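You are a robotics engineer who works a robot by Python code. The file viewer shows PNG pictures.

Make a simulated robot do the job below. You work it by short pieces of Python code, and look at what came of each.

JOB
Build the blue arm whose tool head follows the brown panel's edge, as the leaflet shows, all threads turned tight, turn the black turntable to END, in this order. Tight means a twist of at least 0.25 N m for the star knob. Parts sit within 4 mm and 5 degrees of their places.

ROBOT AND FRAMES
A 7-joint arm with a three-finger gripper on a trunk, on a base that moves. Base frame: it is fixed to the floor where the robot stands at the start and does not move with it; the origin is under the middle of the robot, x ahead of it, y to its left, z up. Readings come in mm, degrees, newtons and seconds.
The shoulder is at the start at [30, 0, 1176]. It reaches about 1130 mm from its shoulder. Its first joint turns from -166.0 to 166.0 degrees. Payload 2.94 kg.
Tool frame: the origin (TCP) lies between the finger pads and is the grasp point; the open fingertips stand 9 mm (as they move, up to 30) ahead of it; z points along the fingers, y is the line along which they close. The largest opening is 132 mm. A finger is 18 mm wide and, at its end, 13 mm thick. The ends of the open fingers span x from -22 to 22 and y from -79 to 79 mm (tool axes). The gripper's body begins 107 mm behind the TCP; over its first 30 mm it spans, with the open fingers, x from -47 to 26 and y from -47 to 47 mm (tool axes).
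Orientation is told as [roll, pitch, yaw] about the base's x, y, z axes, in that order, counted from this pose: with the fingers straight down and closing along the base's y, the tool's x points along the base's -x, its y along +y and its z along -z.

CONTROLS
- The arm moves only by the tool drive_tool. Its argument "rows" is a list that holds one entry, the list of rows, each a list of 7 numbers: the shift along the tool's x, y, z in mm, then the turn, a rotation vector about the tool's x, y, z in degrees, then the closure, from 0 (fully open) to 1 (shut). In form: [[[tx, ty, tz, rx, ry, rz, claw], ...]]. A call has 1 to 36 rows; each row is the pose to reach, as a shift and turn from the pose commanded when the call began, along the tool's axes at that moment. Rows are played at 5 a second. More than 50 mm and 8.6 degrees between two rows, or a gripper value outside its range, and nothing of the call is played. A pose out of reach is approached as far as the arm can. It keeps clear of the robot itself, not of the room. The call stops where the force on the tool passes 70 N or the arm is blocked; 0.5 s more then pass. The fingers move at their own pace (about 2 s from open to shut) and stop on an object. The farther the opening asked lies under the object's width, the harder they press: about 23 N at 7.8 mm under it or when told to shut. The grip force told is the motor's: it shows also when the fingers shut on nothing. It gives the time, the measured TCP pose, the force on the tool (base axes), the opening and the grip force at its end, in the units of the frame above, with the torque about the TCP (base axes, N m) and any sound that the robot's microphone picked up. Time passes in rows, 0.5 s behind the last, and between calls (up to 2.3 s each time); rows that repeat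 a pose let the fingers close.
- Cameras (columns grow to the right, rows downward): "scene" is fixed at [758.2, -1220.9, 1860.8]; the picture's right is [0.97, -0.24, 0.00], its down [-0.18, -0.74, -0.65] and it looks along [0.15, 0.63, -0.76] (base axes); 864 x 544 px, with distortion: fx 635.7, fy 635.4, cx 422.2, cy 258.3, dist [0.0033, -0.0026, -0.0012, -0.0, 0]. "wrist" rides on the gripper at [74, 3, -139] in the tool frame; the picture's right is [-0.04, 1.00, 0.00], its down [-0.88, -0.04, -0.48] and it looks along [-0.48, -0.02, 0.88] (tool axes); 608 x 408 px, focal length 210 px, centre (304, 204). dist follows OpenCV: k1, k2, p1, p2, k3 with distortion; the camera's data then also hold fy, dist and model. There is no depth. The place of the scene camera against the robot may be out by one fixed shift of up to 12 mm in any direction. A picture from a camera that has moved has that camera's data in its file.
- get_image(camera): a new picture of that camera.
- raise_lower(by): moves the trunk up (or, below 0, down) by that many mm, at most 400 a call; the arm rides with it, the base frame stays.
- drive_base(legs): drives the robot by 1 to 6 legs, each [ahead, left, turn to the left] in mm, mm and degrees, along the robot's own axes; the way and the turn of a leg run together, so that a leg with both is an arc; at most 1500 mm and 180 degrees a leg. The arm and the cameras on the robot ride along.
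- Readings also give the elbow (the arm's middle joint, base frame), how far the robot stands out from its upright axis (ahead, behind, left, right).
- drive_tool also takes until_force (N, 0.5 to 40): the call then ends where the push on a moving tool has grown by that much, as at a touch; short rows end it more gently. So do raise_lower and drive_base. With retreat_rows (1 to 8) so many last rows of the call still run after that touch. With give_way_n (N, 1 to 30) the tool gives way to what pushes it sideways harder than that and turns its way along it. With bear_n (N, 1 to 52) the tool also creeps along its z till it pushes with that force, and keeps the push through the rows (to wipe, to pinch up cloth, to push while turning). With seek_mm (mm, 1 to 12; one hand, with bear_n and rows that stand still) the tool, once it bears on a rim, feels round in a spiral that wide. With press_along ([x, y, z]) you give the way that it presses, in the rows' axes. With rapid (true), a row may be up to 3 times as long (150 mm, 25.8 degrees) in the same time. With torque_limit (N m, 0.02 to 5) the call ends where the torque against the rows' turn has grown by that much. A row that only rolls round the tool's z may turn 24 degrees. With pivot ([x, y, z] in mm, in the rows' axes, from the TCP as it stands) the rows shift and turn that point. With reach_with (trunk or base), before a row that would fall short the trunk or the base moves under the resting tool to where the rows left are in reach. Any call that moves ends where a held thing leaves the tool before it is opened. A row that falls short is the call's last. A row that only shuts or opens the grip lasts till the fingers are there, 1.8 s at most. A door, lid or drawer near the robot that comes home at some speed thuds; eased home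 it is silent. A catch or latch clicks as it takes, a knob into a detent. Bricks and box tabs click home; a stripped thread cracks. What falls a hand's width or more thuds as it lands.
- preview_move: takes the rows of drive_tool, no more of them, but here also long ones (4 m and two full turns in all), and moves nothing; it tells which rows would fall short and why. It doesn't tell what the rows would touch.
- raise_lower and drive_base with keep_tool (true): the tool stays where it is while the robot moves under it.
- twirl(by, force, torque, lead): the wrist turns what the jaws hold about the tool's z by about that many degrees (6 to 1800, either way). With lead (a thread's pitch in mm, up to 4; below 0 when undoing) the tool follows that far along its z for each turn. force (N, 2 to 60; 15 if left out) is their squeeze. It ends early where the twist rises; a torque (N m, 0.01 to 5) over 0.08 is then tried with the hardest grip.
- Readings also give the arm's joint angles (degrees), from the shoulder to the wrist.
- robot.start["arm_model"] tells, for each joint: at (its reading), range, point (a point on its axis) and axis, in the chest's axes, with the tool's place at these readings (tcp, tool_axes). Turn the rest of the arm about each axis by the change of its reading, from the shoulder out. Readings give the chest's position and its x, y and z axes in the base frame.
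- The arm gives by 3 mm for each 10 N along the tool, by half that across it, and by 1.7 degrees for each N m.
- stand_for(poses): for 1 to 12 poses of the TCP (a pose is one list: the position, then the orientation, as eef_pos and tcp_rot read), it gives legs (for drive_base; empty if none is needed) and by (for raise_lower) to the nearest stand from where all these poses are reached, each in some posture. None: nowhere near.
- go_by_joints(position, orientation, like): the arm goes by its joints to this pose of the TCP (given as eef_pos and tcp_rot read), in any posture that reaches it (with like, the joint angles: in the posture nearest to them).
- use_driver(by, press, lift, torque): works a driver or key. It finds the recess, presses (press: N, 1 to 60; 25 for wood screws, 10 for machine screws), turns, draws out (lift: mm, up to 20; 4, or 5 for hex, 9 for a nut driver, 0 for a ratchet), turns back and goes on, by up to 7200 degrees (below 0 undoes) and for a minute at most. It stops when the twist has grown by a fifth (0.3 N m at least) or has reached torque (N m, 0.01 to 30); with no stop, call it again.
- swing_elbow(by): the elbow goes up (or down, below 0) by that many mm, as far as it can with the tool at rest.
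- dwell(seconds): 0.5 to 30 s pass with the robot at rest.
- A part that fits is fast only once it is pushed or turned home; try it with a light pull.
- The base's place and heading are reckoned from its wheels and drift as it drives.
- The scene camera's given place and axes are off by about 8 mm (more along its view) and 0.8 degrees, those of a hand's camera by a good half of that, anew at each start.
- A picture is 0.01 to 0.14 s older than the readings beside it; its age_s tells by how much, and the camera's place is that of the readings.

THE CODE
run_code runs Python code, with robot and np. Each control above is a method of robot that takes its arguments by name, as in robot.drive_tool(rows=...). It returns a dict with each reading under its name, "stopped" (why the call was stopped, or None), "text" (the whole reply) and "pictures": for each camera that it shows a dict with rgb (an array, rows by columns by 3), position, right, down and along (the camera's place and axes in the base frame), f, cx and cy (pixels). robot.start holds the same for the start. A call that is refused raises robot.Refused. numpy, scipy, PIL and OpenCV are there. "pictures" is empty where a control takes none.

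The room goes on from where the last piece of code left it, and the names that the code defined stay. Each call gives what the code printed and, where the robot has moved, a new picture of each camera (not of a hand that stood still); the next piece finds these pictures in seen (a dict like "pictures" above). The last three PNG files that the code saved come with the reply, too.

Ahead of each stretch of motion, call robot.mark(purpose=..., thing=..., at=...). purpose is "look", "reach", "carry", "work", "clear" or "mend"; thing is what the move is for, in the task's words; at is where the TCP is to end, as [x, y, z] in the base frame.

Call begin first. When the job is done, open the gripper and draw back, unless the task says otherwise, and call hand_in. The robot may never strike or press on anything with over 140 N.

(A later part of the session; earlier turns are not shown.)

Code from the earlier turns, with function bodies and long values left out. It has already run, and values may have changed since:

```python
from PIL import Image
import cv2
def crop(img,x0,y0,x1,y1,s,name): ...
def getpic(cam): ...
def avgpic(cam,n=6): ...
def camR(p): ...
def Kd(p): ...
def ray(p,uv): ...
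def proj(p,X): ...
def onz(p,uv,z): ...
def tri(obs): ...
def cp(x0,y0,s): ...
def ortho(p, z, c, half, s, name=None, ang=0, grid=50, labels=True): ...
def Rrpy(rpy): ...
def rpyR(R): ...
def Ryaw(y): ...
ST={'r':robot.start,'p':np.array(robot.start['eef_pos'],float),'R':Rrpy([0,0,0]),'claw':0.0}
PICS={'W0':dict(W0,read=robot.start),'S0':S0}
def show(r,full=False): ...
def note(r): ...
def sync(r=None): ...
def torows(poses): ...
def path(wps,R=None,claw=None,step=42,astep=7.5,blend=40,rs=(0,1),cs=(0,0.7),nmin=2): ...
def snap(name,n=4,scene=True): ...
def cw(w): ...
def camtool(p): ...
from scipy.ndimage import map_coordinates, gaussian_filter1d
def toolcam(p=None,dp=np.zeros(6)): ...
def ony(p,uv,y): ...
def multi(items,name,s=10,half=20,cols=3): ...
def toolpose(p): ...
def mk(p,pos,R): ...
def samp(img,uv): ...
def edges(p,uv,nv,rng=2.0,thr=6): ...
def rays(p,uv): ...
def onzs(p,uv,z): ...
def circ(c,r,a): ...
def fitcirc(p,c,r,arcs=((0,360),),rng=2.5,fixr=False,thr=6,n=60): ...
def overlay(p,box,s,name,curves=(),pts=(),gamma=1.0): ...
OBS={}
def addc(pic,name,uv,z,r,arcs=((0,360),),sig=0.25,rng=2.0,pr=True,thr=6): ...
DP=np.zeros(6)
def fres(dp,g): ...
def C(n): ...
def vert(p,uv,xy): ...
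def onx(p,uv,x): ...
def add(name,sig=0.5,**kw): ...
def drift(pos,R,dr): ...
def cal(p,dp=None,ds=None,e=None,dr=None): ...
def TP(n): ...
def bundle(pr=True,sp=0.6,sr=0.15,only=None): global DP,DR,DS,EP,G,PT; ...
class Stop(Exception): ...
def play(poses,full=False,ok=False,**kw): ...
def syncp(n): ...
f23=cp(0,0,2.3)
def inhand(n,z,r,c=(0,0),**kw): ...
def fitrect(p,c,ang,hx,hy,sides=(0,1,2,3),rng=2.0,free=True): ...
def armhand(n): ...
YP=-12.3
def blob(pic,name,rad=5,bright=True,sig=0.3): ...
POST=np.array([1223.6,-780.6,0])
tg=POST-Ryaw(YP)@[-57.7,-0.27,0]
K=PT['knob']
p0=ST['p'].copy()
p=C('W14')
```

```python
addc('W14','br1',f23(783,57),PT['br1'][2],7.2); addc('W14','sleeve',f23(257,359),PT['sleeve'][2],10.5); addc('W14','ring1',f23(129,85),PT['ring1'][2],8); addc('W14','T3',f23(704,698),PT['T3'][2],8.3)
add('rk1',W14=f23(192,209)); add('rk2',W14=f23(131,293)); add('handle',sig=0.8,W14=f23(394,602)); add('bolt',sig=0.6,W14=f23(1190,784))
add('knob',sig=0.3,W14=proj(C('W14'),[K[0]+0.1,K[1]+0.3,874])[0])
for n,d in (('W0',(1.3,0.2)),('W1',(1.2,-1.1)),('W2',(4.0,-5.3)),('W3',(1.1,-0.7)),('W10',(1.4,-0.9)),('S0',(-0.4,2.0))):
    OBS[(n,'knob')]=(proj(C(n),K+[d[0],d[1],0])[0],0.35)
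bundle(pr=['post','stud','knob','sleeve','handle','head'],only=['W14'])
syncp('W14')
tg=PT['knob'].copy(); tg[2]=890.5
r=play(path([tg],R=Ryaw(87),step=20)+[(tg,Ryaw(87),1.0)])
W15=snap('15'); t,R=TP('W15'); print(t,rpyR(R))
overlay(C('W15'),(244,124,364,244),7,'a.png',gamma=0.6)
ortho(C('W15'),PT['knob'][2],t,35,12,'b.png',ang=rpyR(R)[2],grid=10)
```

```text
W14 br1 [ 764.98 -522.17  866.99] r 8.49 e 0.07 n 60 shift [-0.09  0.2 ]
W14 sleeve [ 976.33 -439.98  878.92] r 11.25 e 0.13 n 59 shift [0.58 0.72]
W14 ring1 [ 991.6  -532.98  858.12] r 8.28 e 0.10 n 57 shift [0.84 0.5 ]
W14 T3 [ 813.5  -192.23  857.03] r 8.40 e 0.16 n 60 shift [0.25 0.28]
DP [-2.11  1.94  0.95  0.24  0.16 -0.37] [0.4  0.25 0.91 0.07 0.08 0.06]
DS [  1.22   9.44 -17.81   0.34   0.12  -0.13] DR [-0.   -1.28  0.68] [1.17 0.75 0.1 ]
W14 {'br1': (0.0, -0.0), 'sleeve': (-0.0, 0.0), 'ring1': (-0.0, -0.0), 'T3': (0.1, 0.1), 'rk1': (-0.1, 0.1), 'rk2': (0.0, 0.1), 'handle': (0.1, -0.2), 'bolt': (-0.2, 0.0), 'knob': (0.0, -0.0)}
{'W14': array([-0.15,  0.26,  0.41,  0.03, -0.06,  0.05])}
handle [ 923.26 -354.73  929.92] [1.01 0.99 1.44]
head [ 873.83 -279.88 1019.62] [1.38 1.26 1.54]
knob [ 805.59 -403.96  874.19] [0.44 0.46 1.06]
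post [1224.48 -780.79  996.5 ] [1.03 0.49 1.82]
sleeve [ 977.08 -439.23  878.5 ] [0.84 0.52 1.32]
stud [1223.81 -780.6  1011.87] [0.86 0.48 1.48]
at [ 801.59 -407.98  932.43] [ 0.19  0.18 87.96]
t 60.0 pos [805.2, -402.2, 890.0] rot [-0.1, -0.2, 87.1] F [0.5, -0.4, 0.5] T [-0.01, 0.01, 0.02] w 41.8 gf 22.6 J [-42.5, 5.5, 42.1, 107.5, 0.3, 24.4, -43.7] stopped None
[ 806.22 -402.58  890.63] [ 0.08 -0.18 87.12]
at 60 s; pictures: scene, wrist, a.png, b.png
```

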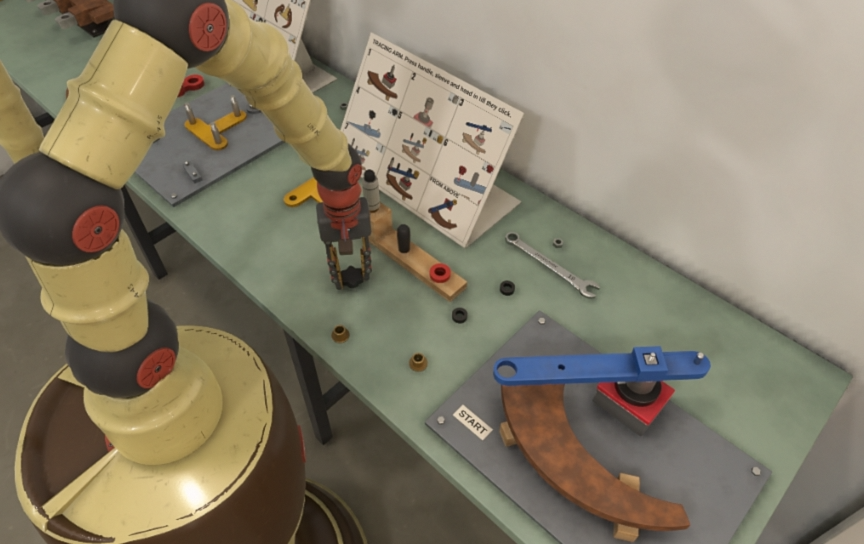

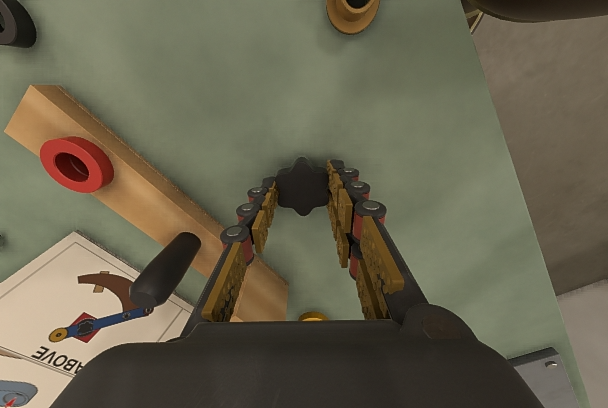

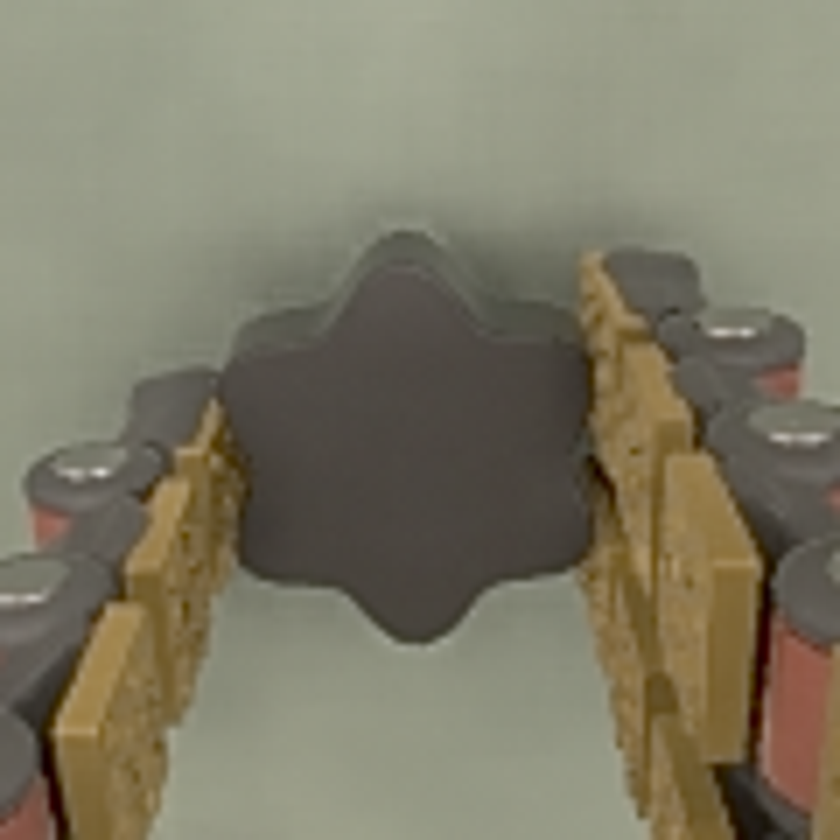

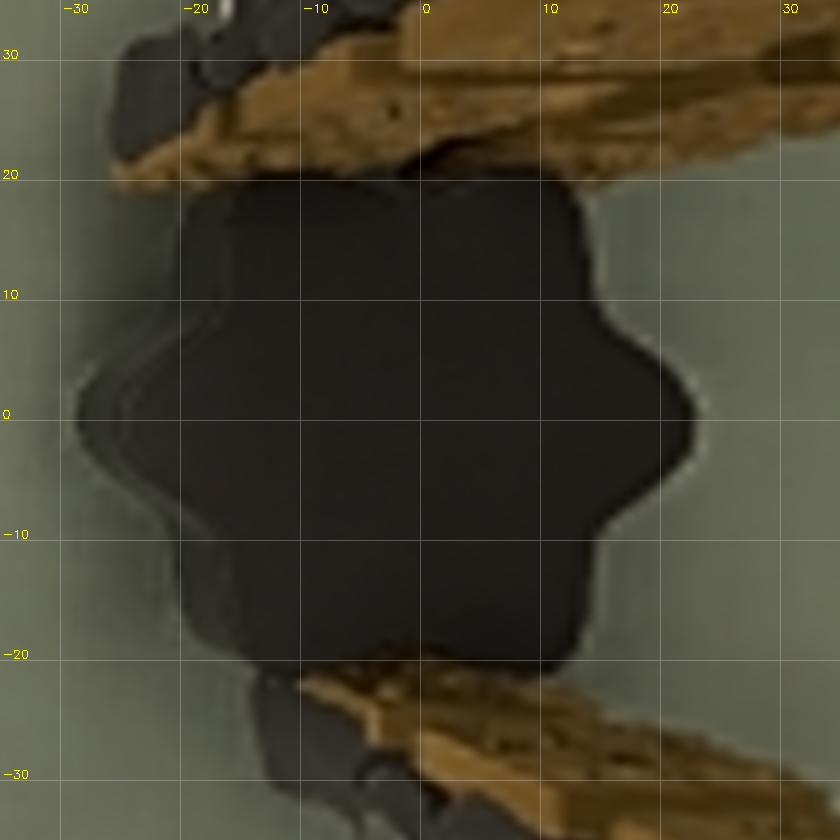

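```python
STUD=np.array([1223.7,-780.6,0]); YK=97.7
tg=STUD-Ryaw(YK)@[1.0,-0.1,0]
robot.mark(purpose='carry',thing='star knob',at=[float(tg[0]),float(tg[1]),1052])
r=play(path([[805.6,-404,980],[1050,-625,1085],tg+[0,0,1090],tg+[0,0,1066]],R=Ryaw(YK),blend=70,step=40,rs=(0.15,0.9)))
W16=snap('16'); t,R=TP('W16'); print(t,rpyR(R))
p=C('W16')
overlay(p,(0,0,608,408),2.3,'a.png',[],[proj(p,[PT[k] for k in ['boltFL','boltNR','boltFR','boltNL','pOS','pIS','pOE','pIE','mark','post','stud','ring2','lid2','lid3','lid4']])])
overlay(p,(234,104,374,244),7,'b.png',gamma=0.7)
crop(PICS['S16']['rgb'],590,290,720,420,7,'c.png')
```

```text
t 64.3 pos [1221.8, -778.4, 1066.6] rot [-0.1, 0.3, 97.4] F [-0.7, 0.4, -0.8] T [-0.01, 0.0, -0.03] w 41.8 gf 22.5 J [7.3, 34.8, 16.8, 61.9, -0.1, 66.2, -103.5] stopped None
[1222.3  -779.29 1067.77] [ 0.01  0.18 97.43]
at 64 s; pictures: scene, wrist, a.png, b.png, c.png
```

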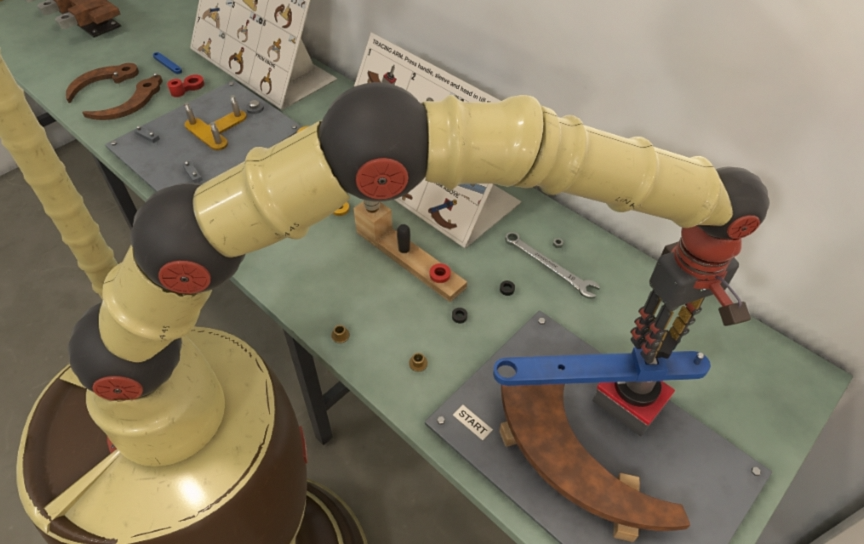

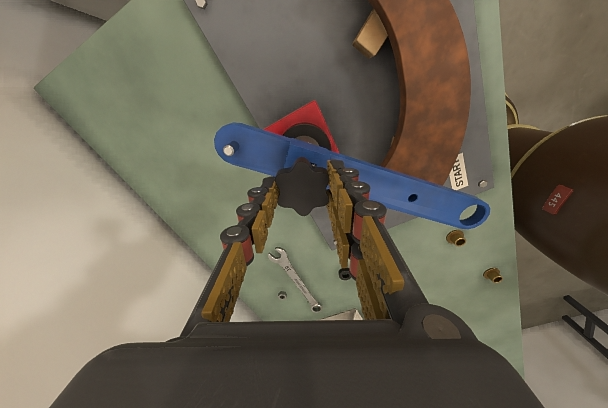

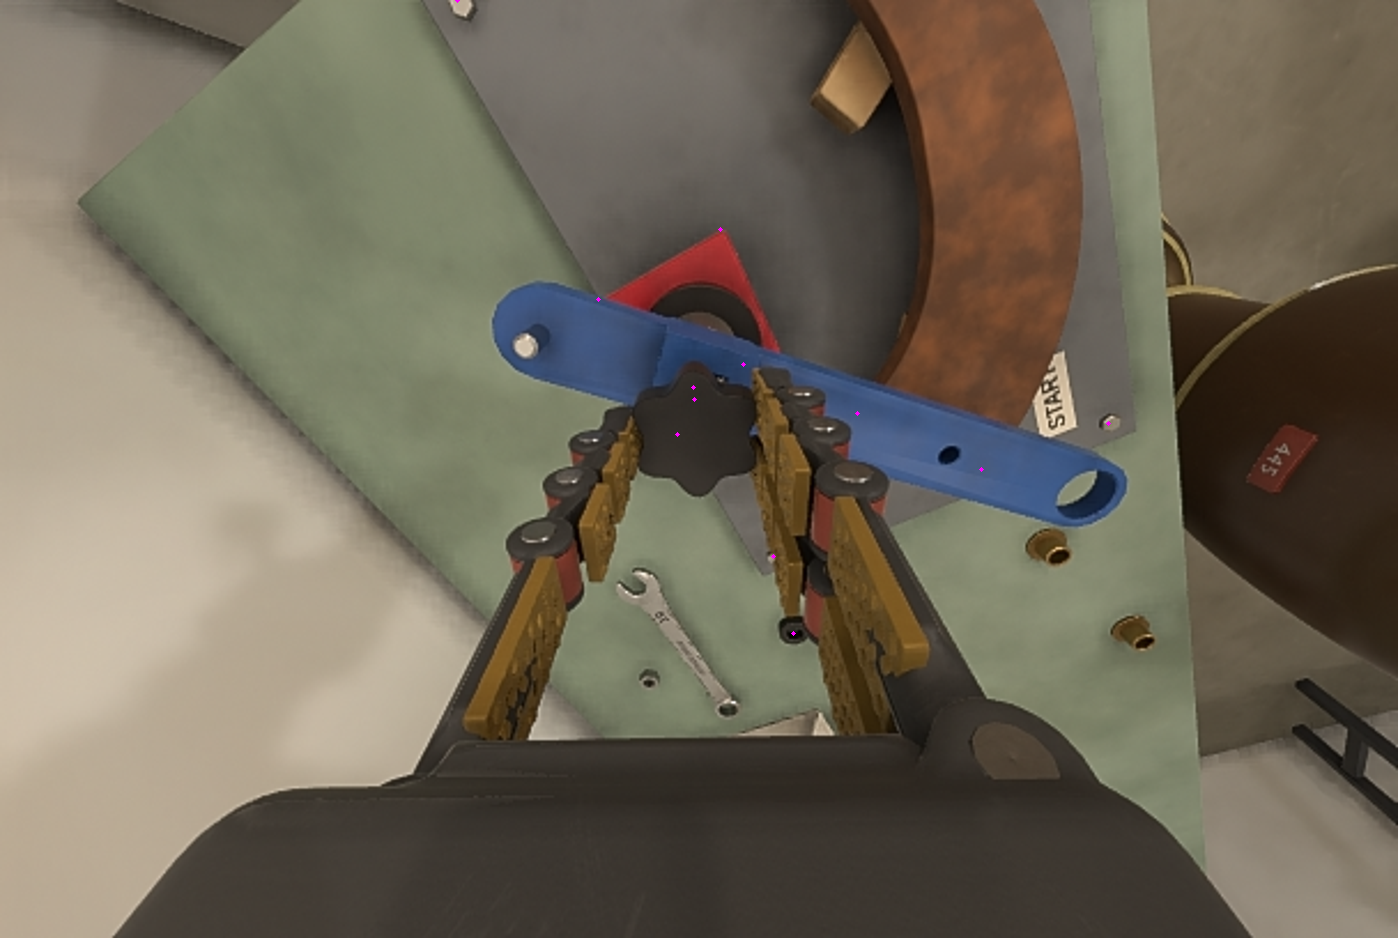

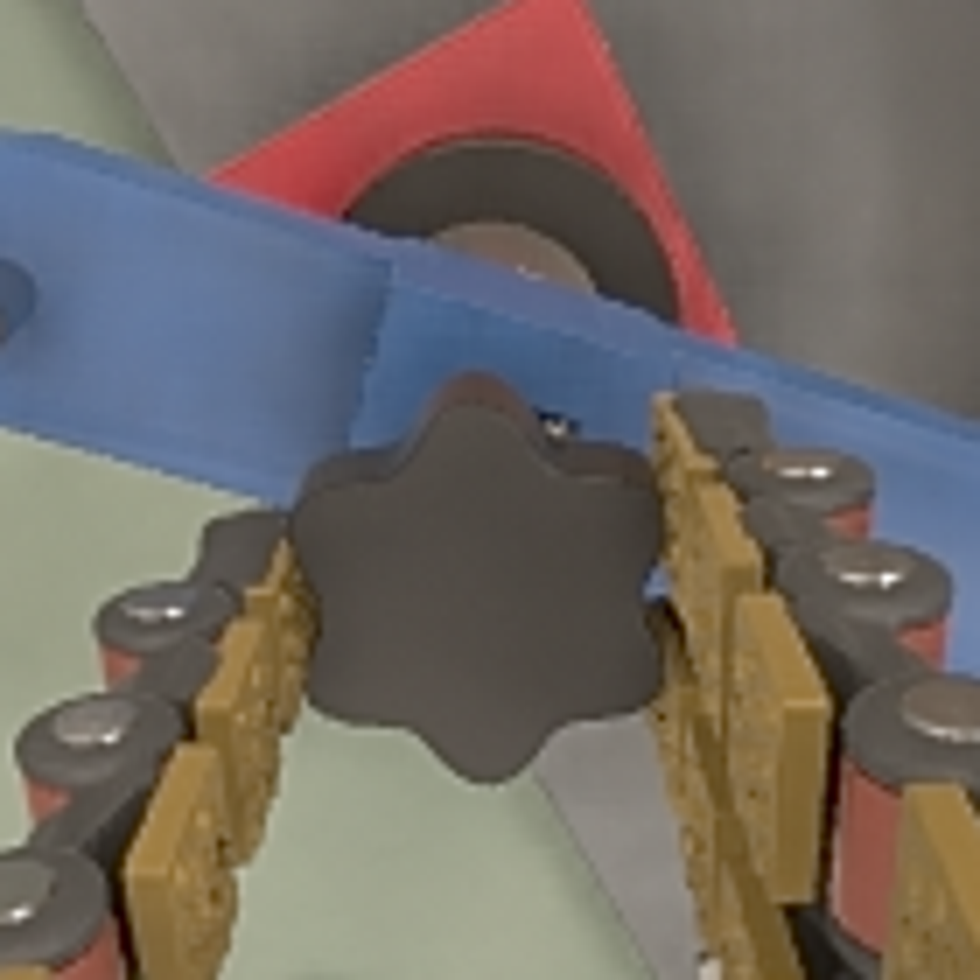

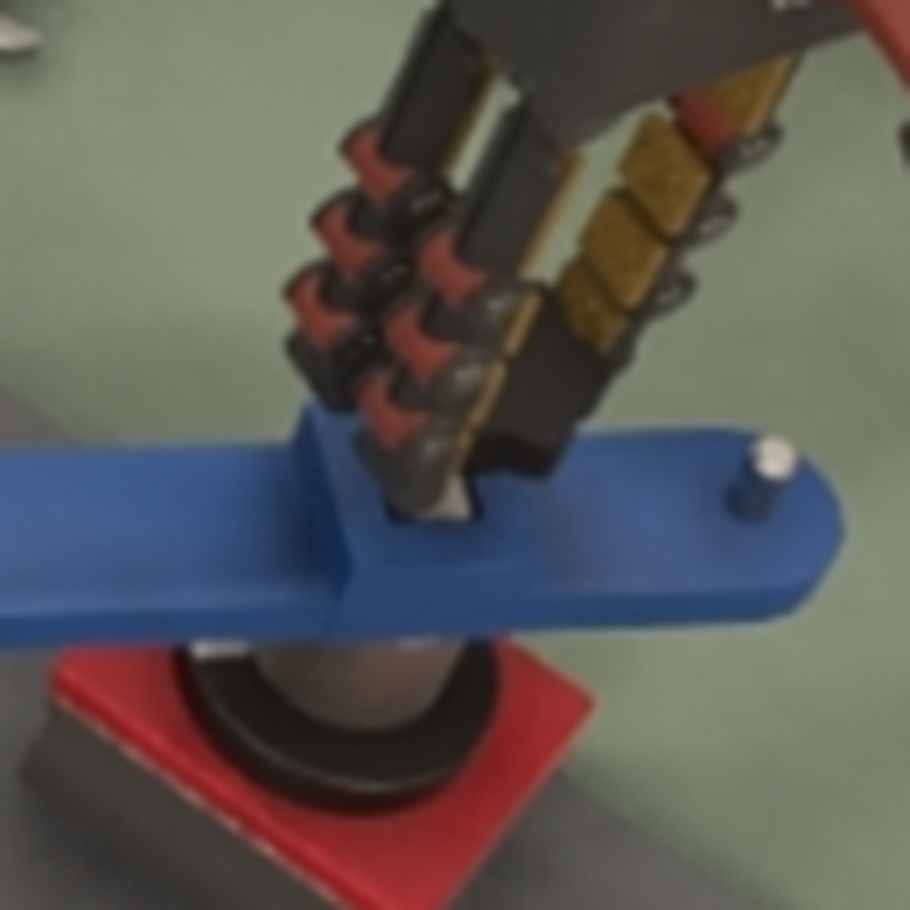

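```python
s14=cp(480,280,5)
blob('W16','boltNL',4); add('lid3',W16=f23(723,233)); add('br2',W16=f23(1058,555)); add('br1',W16=f23(1144,640)); add('plFL',W16=f23(764,577))
addc('W16','tt',proj(C('W16'),PT['tt'])[0],PT['tt'][2],36,arcs=((205,320),),sig=0.5)
addc('W16','pinA',f23(526,346),1005,4.4); add('pinA',sig=0.3,S14=s14(1103,377))
addc('W16','smA',f23(949,455),981,5.3); addc('S14','smA',s14(407,436),981,5.2)
addc('W16','bigA',f23(1087,493),979,16); addc('S14','bigA',s14(135,447),979,16)
bundle(pr=['post','stud','tt','pinA','smA','bigA'],only=['W16'])
t,R=TP('W16'); print(t,rpyR(R),t+R@[1,-0.1,43])
print(PT['pinA']+(PT['smA']-PT['pinA'])*75/210)
ortho(toolcam(W16,DP),16.4,[0,0],35,12,'b.png',ang=1e-6,grid=10);
```

```text
W16 boltNL [482.93 183.74] None
W16 tt [1221.93 -784.05  927.1 ] r 33.47 e 0.16 n 19 shift [ 1.5  -2.42]
W16 pinA [1295.51 -794.74 1005.  ] r 4.96 e 0.12 n 53 shift [0.15 0.05]
W16 smA [1089.2  -751.58  981.  ] r 5.25 e 0.22 n 60 shift [0.1  0.22]
S14 smA [1091.72 -752.74  981.  ] r 4.95 e 0.19 n 60 shift [0.12 0.06]
W16 bigA [1005.5  -734.18  979.  ] r 15.22 e 0.17 n 60 shift [-0.24  1.06]
S14 bigA [1008.58 -735.37  979.  ] r 15.37 e 0.21 n 60 shift [ 0.04 -0.21]
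DP [-1.87  2.03  0.54  0.26  0.16 -0.35] [0.37 0.22 0.88 0.06 0.08 0.06]
DS [  1.42  10.95 -17.3    0.3    0.15  -0.13] DR [ 0.16 -1.31  0.68] [1.16 0.75 0.1 ]
W16 {'boltNL': (-0.0, 0.1), 'lid3': (0.1, -0.5), 'br2': (0.1, 0.3), 'br1': (-0.2, 0.6), 'plFL': (-0.1, -0.4), 'tt': (-0.4, 2.9), 'pinA': (-0.0, -0.0), 'smA': (0.0, -0.1), 'bigA': (0.0, -0.1)}
{'W16': array([ 0.57, -0.25, -0.14,  0.07, -0.06, -0.08])}
bigA [1008.05 -735.27  980.72] [0.58 0.53 1.14]
pinA [1294.68 -796.51 1009.71] [1.26 0.99 2.66]
post [1223.86 -780.56  997.39] [0.95 0.45 1.72]
smA [1091.   -752.63  982.72] [0.5  0.52 1.19]
stud [1223.17 -780.36 1012.75] [0.76 0.44 1.37]
tt [1222.91 -780.7   928.05] [0.57 0.42 1.41]
[1222.87 -779.54 1067.63] [-0.06  0.12 97.35] [1223.15 -780.6  1024.63]
[1221.94 -780.84 1000.07]
at 64 s; pictures: b.png
```

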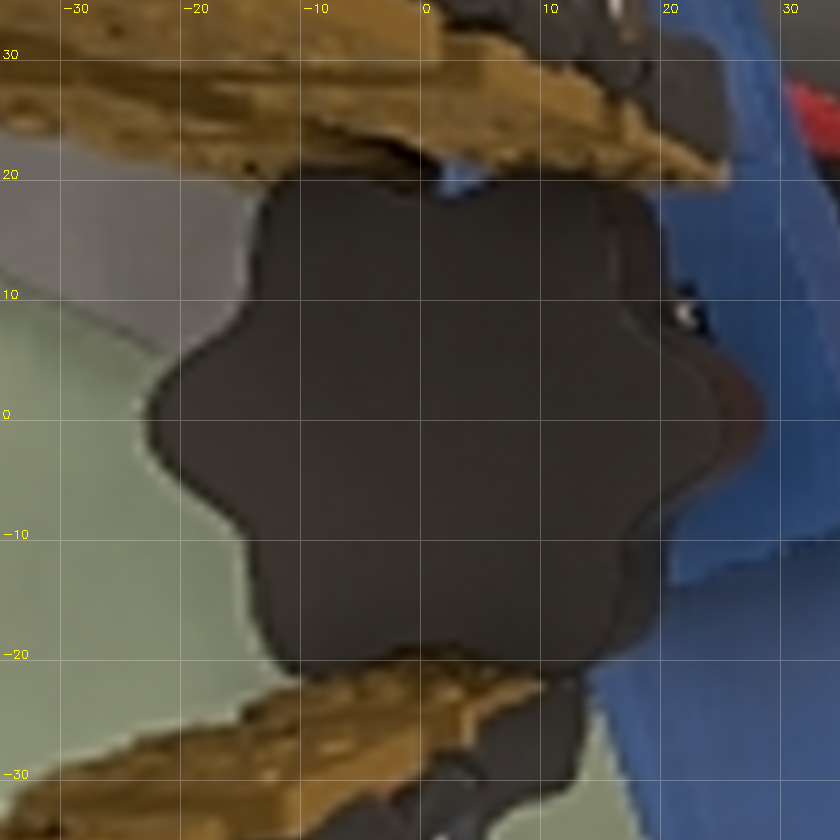

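```python
del OBS[('W16','tt')]
bundle(pr=['post','stud','tt'],only=['W16'])
syncp('W16'); STUD=np.array([1223.2,-780.45,0])
tg=STUD-Ryaw(YK)@[1.0,-0.1,0]
r=play(path([tg+[0,0,1060],tg+[0,0,1040]],R=Ryaw(YK),step=3,blend=2,rs=(0,0.3)),ok=True,until_force=4)
W17=snap('17'); t,R=TP('W17'); print(t,rpyR(R))
ortho(toolcam(W17,DP),16.4,[0,0],35,12,'b.png',ang=1e-6,grid=10);
crop(PICS['S17']['rgb'],590,290,720,420,7,'c.png')
```

```text
DP [-1.85  2.03  0.51  0.26  0.16 -0.35] [0.37 0.22 0.88 0.06 0.08 0.06]
DS [  1.26  10.6  -17.64   0.32   0.13  -0.12] DR [ 0.21 -1.33  0.69] [1.16 0.75 0.1 ]
W16 {'boltNL': (-0.1, 0.1), 'lid3': (-0.1, -0.3), 'br2': (0.1, 0.3), 'br1': (-0.1, 0.6), 'plFL': (-0.2, -0.2), 'pinA': (0.0, 0.0), 'smA': (0.0, -0.1), 'bigA': (0.0, -0.1)}
{'W16': array([ 0.36, -0.47, -0.25,  0.04, -0.05, -0.14])}
post [1223.86 -780.53  997.5 ] [0.95 0.45 1.72]
stud [1223.18 -780.33 1012.84] [0.76 0.44 1.37]
tt [1222.99 -780.45  928.23] [0.62 0.43 1.47]
at [1222.66 -779.76 1067.52] [-0.05  0.14 97.29]
t 66.3 pos [1222.3, -779.4, 1054.5] rot [0.4, -0.4, 98.0] F [-4.1, 0.4, 2.4] T [-0.01, 0.16, -0.02] w 41.8 gf 22.7 J [7.4, 35.8, 17.0, 61.4, 0.4, 65.9, -104.3] stopped stopped in row 8: the force on the tool changed by as much as was asked; the commanded pose now lies on the row's line, as far along as the tool got
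    stopped in row 8: the force on the tool changed by as much as was asked; the commanded pose now lies on the row's line, as far along as the tool got
[1222.91 -778.2  1055.38] [ 0.29 -0.38 97.91]
at 66 s; pictures: scene, wrist, b.png, c.png
```

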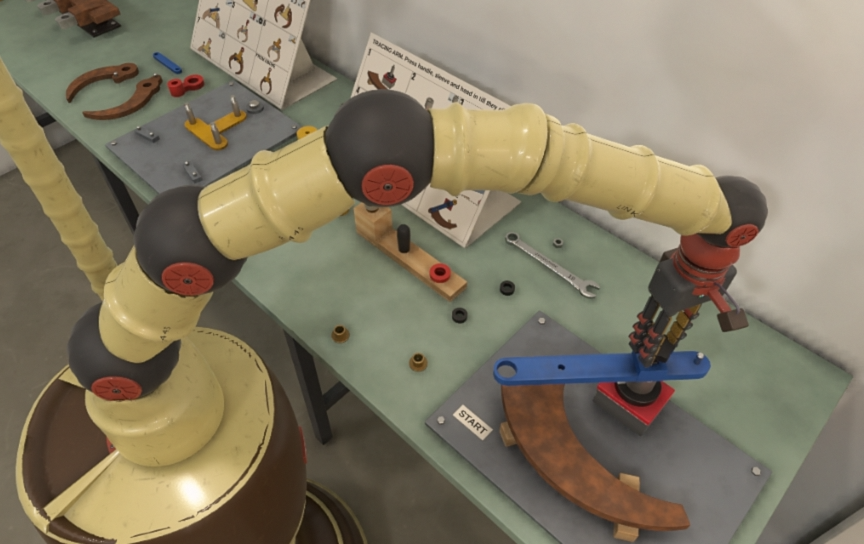

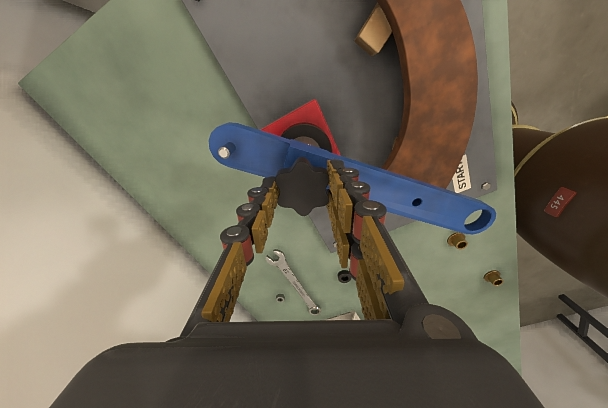

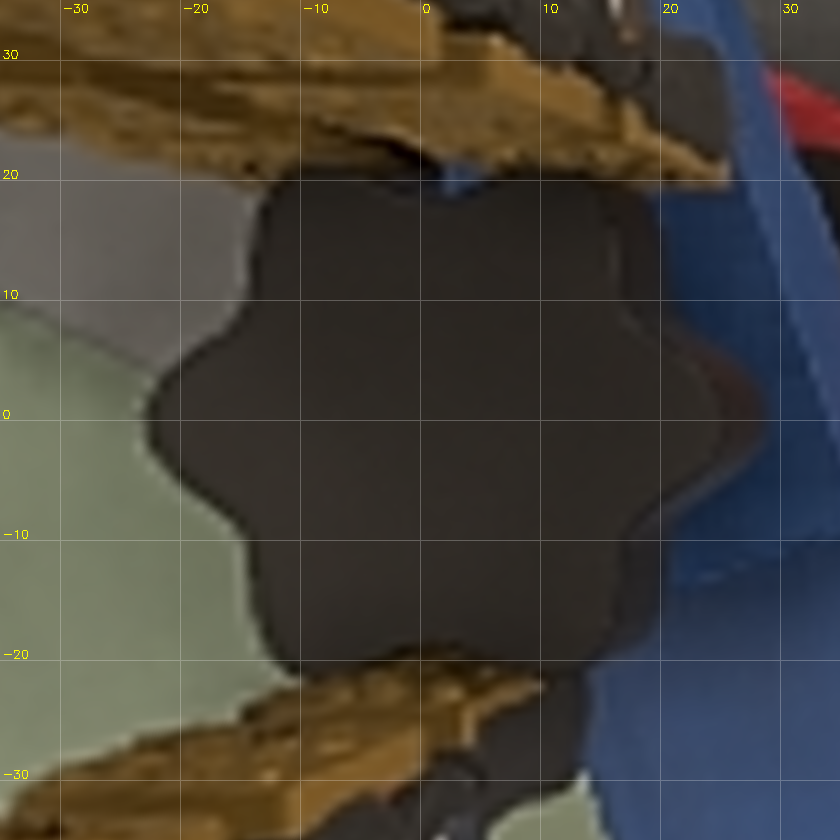

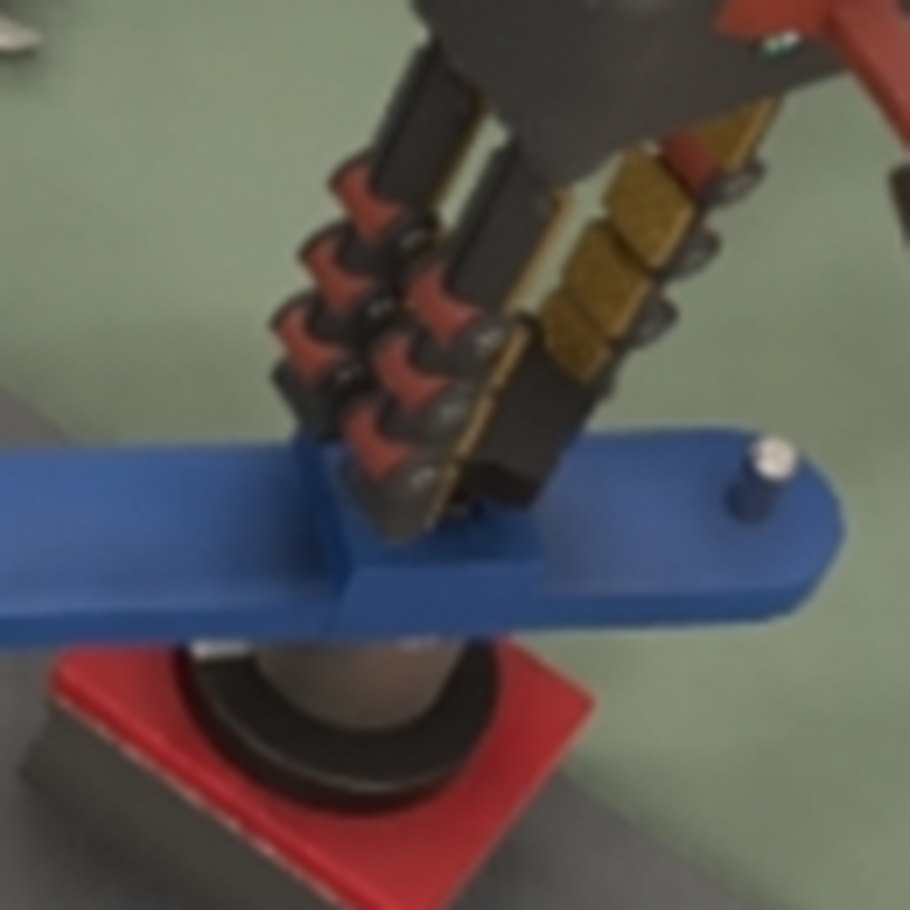

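```python
def track(src,dst,names,half=7,sig=0.25,pr=True):
    # match patches (warped over a level plane through the point) from src to dst
    ps,pd=C(src),C(dst)
    for n in names:
        z=PT[n][2]; X=onz(ps,OBS[(src,n)][0],z); uv=proj(pd,X)[0]
        if not(half+3<uv[0]<pd['rgb'].shape[1]-half-3 and half+3<uv[1]<pd['rgb'].shape[0]-half-3): continue
        g=np.stack(np.meshgrid(np.arange(-half,half+1.),np.arange(-half,half+1.)),-1).reshape(-1,2); g=g[np.hypot(*g.T)<=half]
        def sm(img,q): return np.stack([map_coordinates(img[...,k],[q[:,1],q[:,0]],order=1,mode='nearest') for k in range(3)],-1)
        A=cv2.GaussianBlur(np.asarray(ps['rgb'],float),(0,0),0.6);B=cv2.GaussianBlur(np.asarray(pd['rgb'],float),(0,0),0.6)
        a=sm(A,proj(ps,onzs(pd,uv+g,z))); a=a-a.mean(0); a/=np.linalg.norm(a)
        def sc_(d):
            b=sm(B,uv+g+d); b=b-b.mean(0); return (a*b).sum()/np.linalg.norm(b)
        best=np.zeros(2)
        for st,k in ((1,4),(0.25,3),(0.06,3)):
            cand=[best+[i*st,j*st] for i in range(-k,k+1) for j in range(-k,k+1)]; sc2=[sc_(d) for d in cand]; best=cand[int(np.argmax(sc2))]
        if pr: print(n,best,round(max(sc2),3))
        if max(sc2)>0.85: OBS[(dst,n)]=(uv+best,sig)
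track('W16','W17',['boltNL','lid3','br2','br1','pinA','smA','bigA'])
bundle(pr=['stud'],only=['W17'])
t,R=TP('W17'); print(t,rpyR(R),t+R@[1,-0.1,43])
```

```text
boltNL [-0.25  0.25] 0.975
lid3 [-0.12  0.94] 0.996
br2 [0.06 0.19] 0.975
br1 [0.19 0.12] 0.986
pinA [0.13 1.63] 0.994
smA [0.12 0.63] 0.997
bigA [-0.75  0.19] 0.999
DP [-1.73  2.05  0.34  0.25  0.15 -0.34] [0.36 0.21 0.87 0.06 0.07 0.06]
DS [  1.23  10.92 -17.8    0.32   0.14  -0.12] DR [ 0.39 -1.46  0.7 ] [1.16 0.75 0.1 ]
W17 {'boltNL': (-0.0, -0.0), 'lid3': (-0.0, -0.1), 'br2': (0.0, 0.0), 'br1': (-0.1, 0.1), 'pinA': (0.0, -0.0), 'smA': (-0.2, -0.1), 'bigA': (0.2, 0.0)}
{'W17': array([ 0.08, -0.77,  0.01,  0.  ,  0.03, -0.14])}
stud [1222.97 -780.17 1013.23] [0.72 0.42 1.33]
[1222.99 -778.97 1055.39] [ 0.32 -0.39 97.78] [1222.94 -779.69 1012.39]
at 66 s; pictures: none, as the robot has not moved
```

```python
robot.mark(purpose='work',thing='star knob',at=[1223,-780,1042])
sh=Ryaw(YK).T@np.array([-0.6,0,0])
rows=[[float(sh[0]),float(sh[1]),0,0,0,float(a),1.0] for a in [8,22,40,60,80,100,120,140,160,180,200,220,233,240]]
r=note(robot.drive_tool(rows=[rows],bear_n=6,torque_limit=0.3,pivot=[1.0,-0.1,0])); show(r,True); sync(r)
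W18=snap('18'); t,R=TP('W18'); print(t,rpyR(R))
ortho(toolcam(W18,DP),16.4,[0,0],35,12,'b.png',ang=1e-6,grid=10);
crop(PICS['S18']['rgb'],590,290,720,420,7,'c.png')
```

```text
time: 69.7
eef_pos: [1220.2, -782.9, 1048.9]
tcp_rot: [-0.1, -0.1, -142.2]
ft_force: [-9.1, -3.8, 7.1]
wrist_torque: [-0.02, 0.01, 0.1]
grip_width: 41.8
gripper_force: 22.6
joint angles: [7.6, 35.7, 17.7, 61.8, 0.0, 64.8, 135.8]
elbow: [826.8, -737.4, 1455.7]
joints allow a turn about the tool's z of: [30.0, -300.0]
trunk travel left (down, up): [-240.0, 300.0]
robot x, y, heading: [468.4, -701.8, 1.3]
stands out: [839.0, 290.0, 274.0, 270.0]
chest position: [468.2, -702.5, 1175.2]
chest axes: [[0.9998, 0.021, -0.0036], [-0.021, 0.9998, 0.0003], [0.0036, -0.0002, 1.0]]
[1222.17 -782.35 1049.08] [   0.     -0.06 -142.25]
at 70 s; pictures: scene, wrist, b.png, c.png
```

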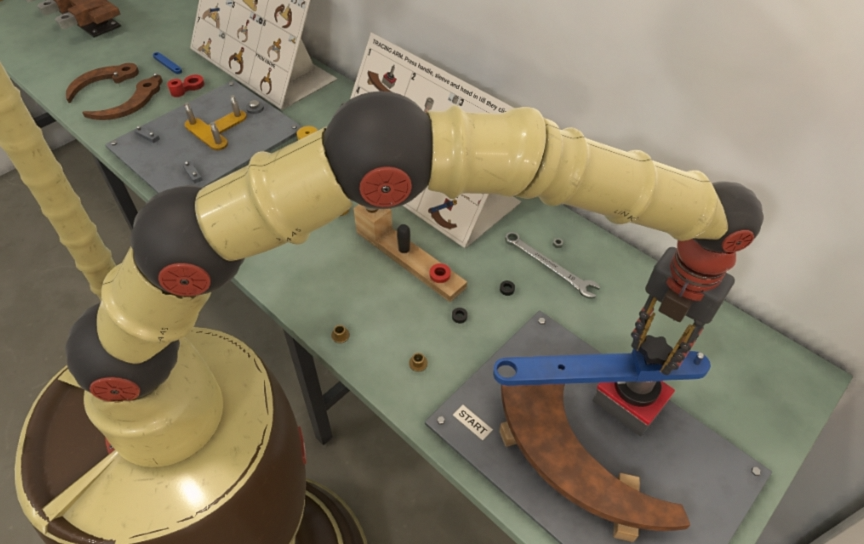

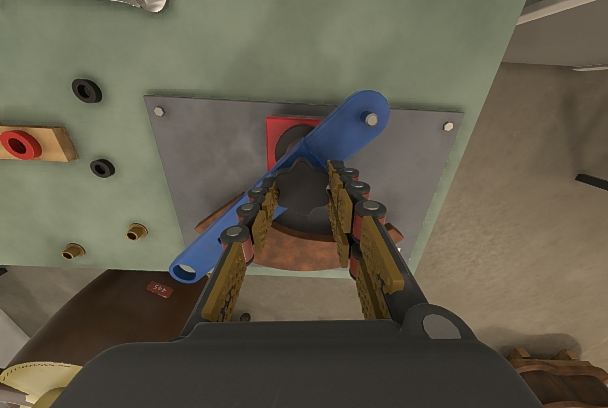

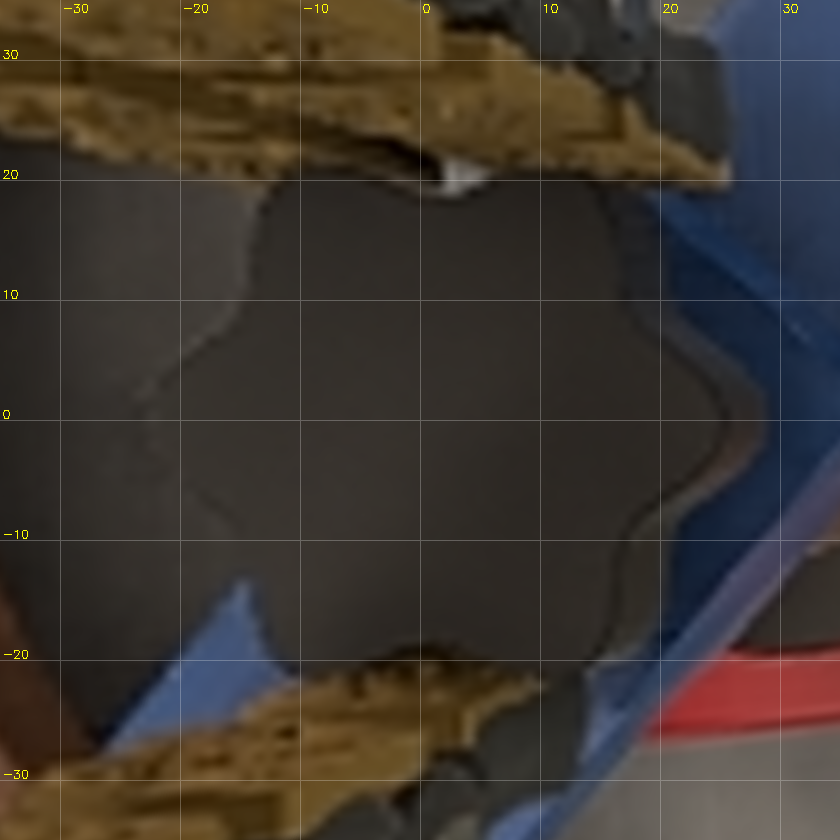

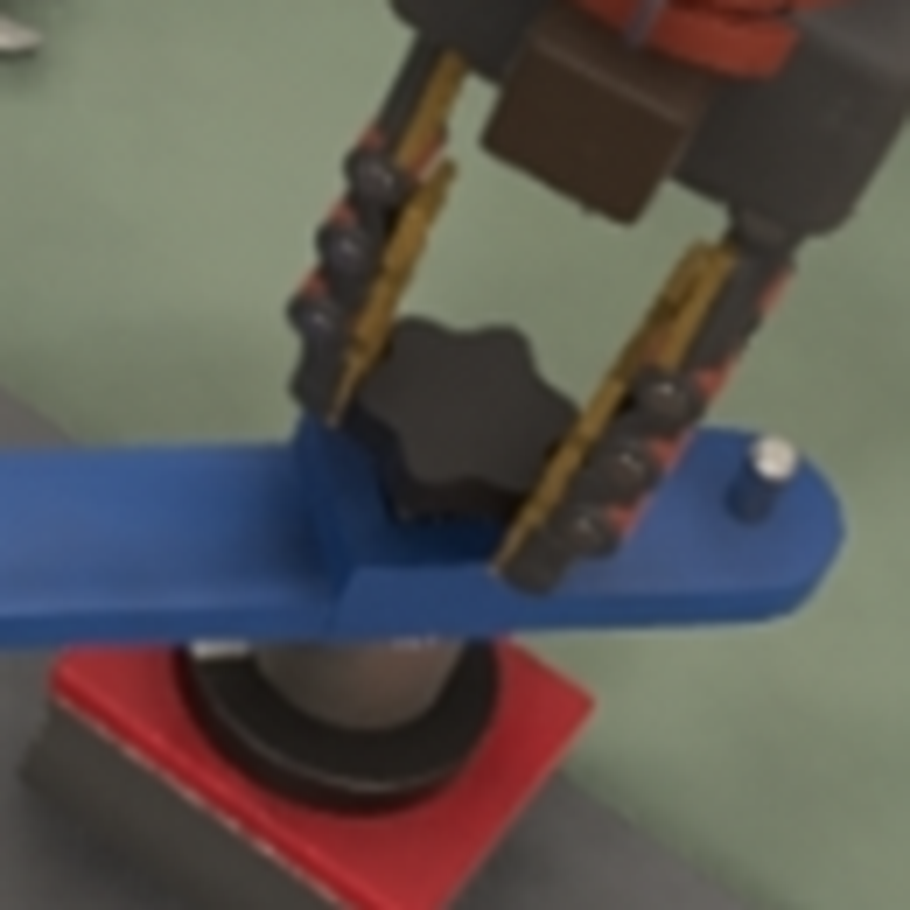

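```python
def ramp(total,step):
    for n in range(2,60):
        v=np.minimum(np.minimum(np.arange(1,n+1),np.arange(n,0,-1))/2.,1); s=np.cumsum(v)/v.sum()*total
        if abs(np.diff(np.r_[0,s])).max()<=step: return s
def back(ang,shift=(0,0,0)):
    sh=[float(x) for x in ST['R'].T@np.array(shift,float)]; c=cw(59)
    rows=[[0,0,0,0,0,0,c]]+[sh+[0,0,float(a),c] for a in np.r_[-6,-6+ramp(-ang+6,23.5)]]+[sh+[0,0,-float(ang),1.0]]*3
    r=note(robot.drive_tool(rows=[rows])); show(r); print(r['text'].split('\n')[-1]); sync(r)
    if r['stopped']: raise Stop(r['stopped'])
    return r
def fwd(ang,step,lim,**kw):
    rows=[[0,0,0,0,0,float(a),1.0] for a in ramp(ang,step)]
    r=note(robot.drive_tool(rows=[rows],torque_limit=lim,**kw)); show(r); print([l for l in r['text'].split('\n') if 'heard' in l]); sync(r); return r
r=back(300,(-0.8,0,2.0))
W19=snap('19'); print(TP('W19')[0])
r=fwd(300,16,0.2,bear_n=2)
W20=snap('20'); print(TP('W20')[0])
Image.fromarray(np.hstack([ortho(toolcam(w,DP),16.4,[0,0],35,9,None,ang=1e-6,grid=10) for w in (W19,W20)])).save('a.png')
crop(PICS['S20']['rgb'],590,290,720,420,7,'c.png')
```

```text
t 76.1 pos [1221.8, -779.6, 1049.2] rot [-0.2, -0.2, 158.1] F [-1.5, -0.7, 1.0] T [0.02, 0.0, 0.01] w 41.8 gf 22.8 J [7.6, 35.2, 18.1, 61.8, 0.3, 64.7, -164.6] stopped None
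chest axes: [[0.9998, 0.021, -0.0056], [-0.021, 0.9998, 0.0], [0.0056, 0.0001, 1.0]]
[1221.67 -782.41 1048.89]
t 80.6 pos [1221.8, -780.7, 1047.4] rot [-0.1, 0.0, -141.9] F [-2.4, -1.3, 2.2] T [0.04, -0.08, 0.03] w 41.8 gf 22.0 J [7.6, 35.3, 18.1, 61.6, 0.1, 64.8, 135.5] stopped None
[]
[1224.19 -781.55 1047.28]
at 81 s; pictures: scene, wrist, a.png, c.png
```

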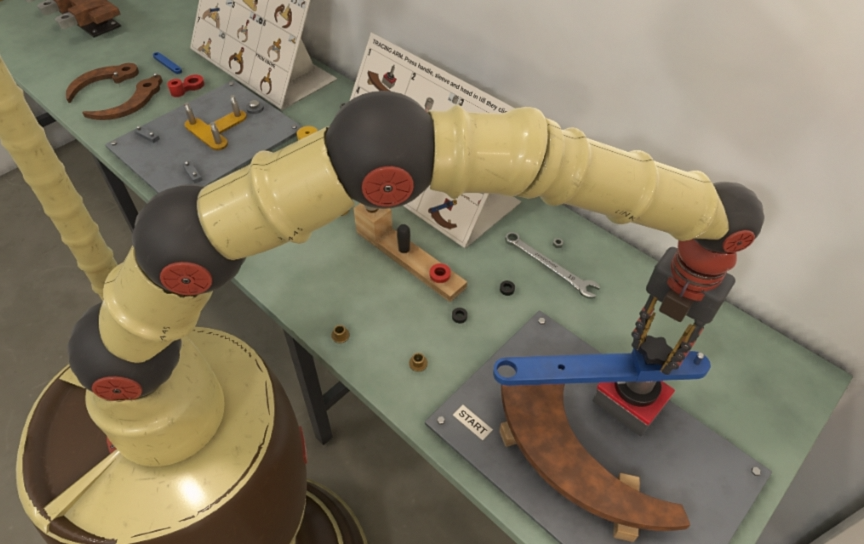

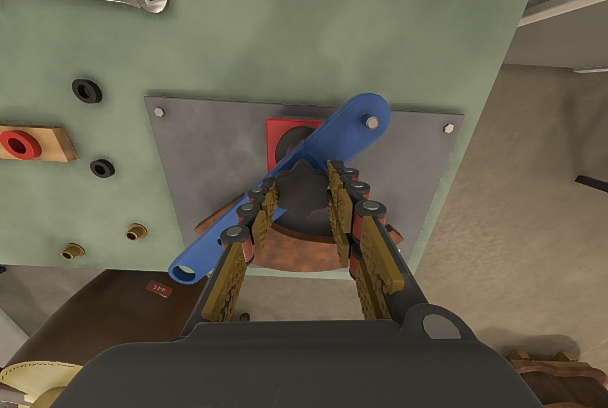

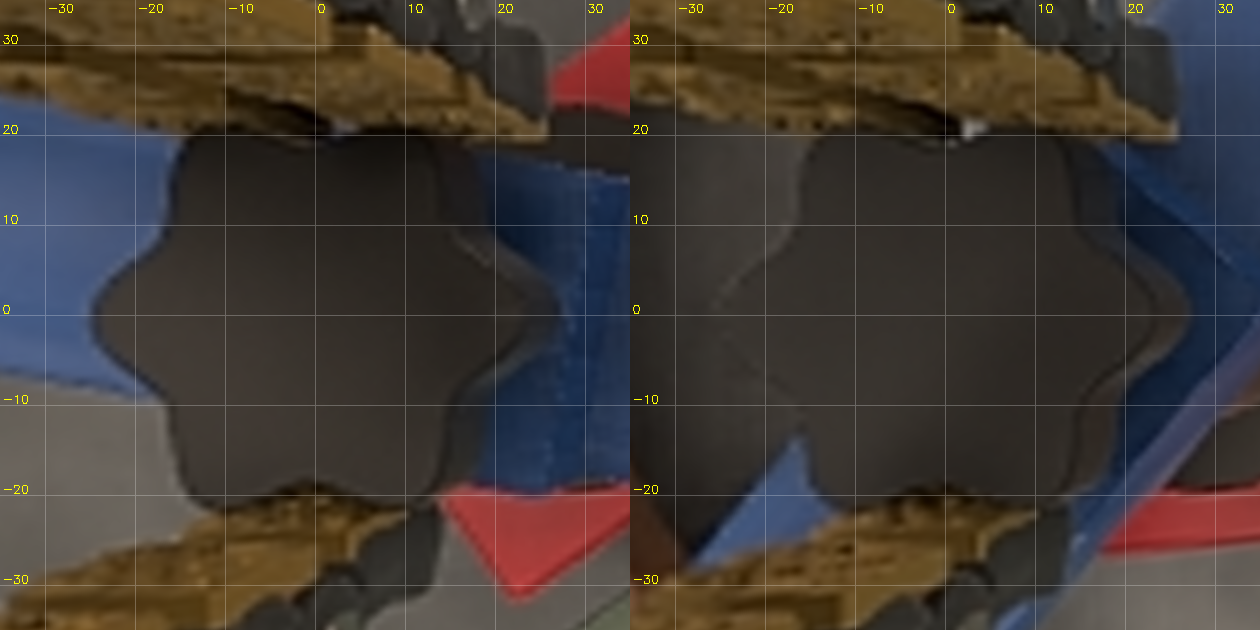

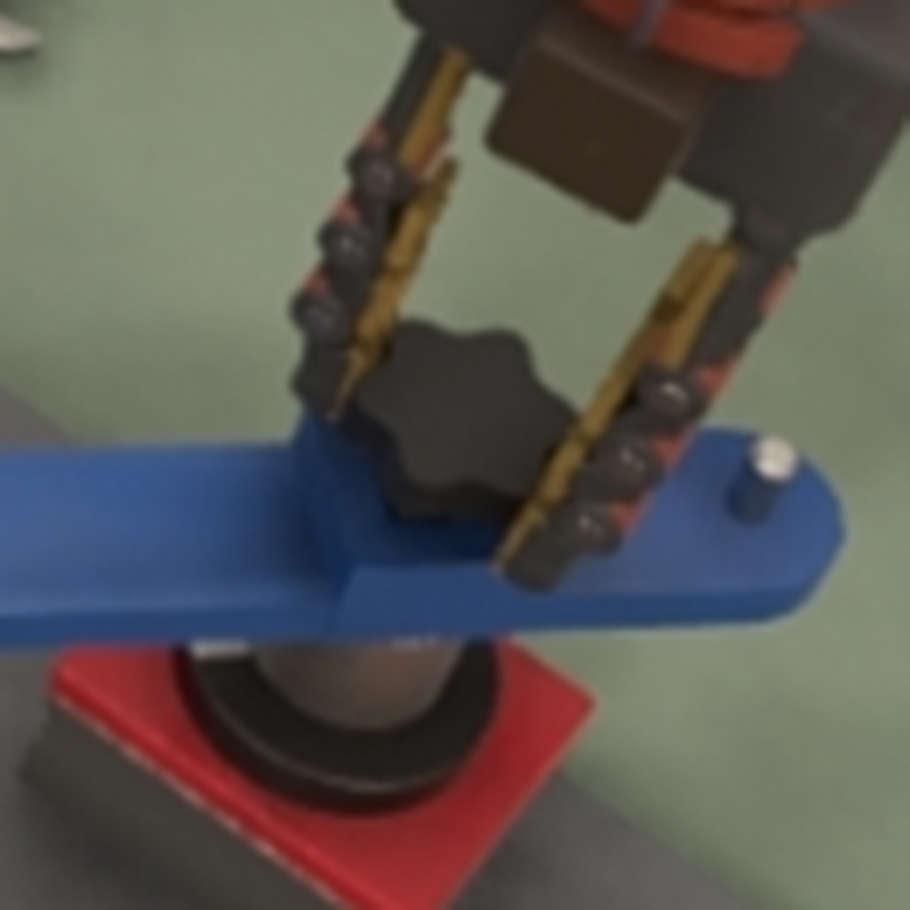

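```python
for i in range(2):
    back(300,(-0.3 if i==0 else 0,0,0.4))
    r=fwd(300,16,0.15,bear_n=2)
    w=snap('2%d'%(i+1)); print(TP('W2%d'%(i+1))[0])
    if r['stopped']: break
ortho(toolcam(w,DP),16.4,[0,0],35,9,'a.png',ang=1e-6,grid=10)
crop(PICS['S2%d'%(i+1)]['rgb'],590,290,720,420,7,'c.png')
```

```text
t 86.2 pos [1223.5, -780.9, 1047.2] rot [-0.1, -0.1, 157.9] F [2.4, 0.5, 1.3] T [-0.01, -0.08, 0.01] w 41.8 gf 22.6 J [7.6, 34.9, 18.6, 61.8, 0.2, 64.3, -164.5] stopped None
chest axes: [[0.9998, 0.0211, -0.0065], [-0.0211, 0.9998, -0.0003], [0.0065, 0.0004, 1.0]]
t 90.8 pos [1222.0, -780.4, 1046.7] rot [0.0, 0.1, -142.2] F [3.5, 1.1, 1.9] T [0.01, -0.05, 0.05] w 41.8 gf 21.8 J [7.6, 34.9, 18.6, 61.8, 0.2, 64.2, 135.7] stopped None
[]
[1222.9  -781.06 1046.08]
t 96.4 pos [1222.4, -780.5, 1045.2] rot [-0.2, -0.2, 158.3] F [3.1, 1.5, 0.1] T [0.02, -0.04, -0.01] w 41.8 gf 22.5 J [7.7, 34.9, 18.8, 61.6, 0.4, 64.4, -164.9] stopped None
chest axes: [[0.9998, 0.0211, -0.0068], [-0.0211, 0.9998, -0.0002], [0.0068, 0.0004, 1.0]]
t 100.9 pos [1222.8, -781.2, 1043.9] rot [-0.3, 0.1, -141.8] F [2.9, 0.0, 1.4] T [0.03, -0.02, 0.04] w 41.8 gf 22.4 J [7.7, 35.1, 18.7, 61.6, 0.4, 64.3, 135.3] stopped None
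[]
[1223.53 -781.52 1044.22]
at 101 s; pictures: scene, wrist, a.png, c.png
```

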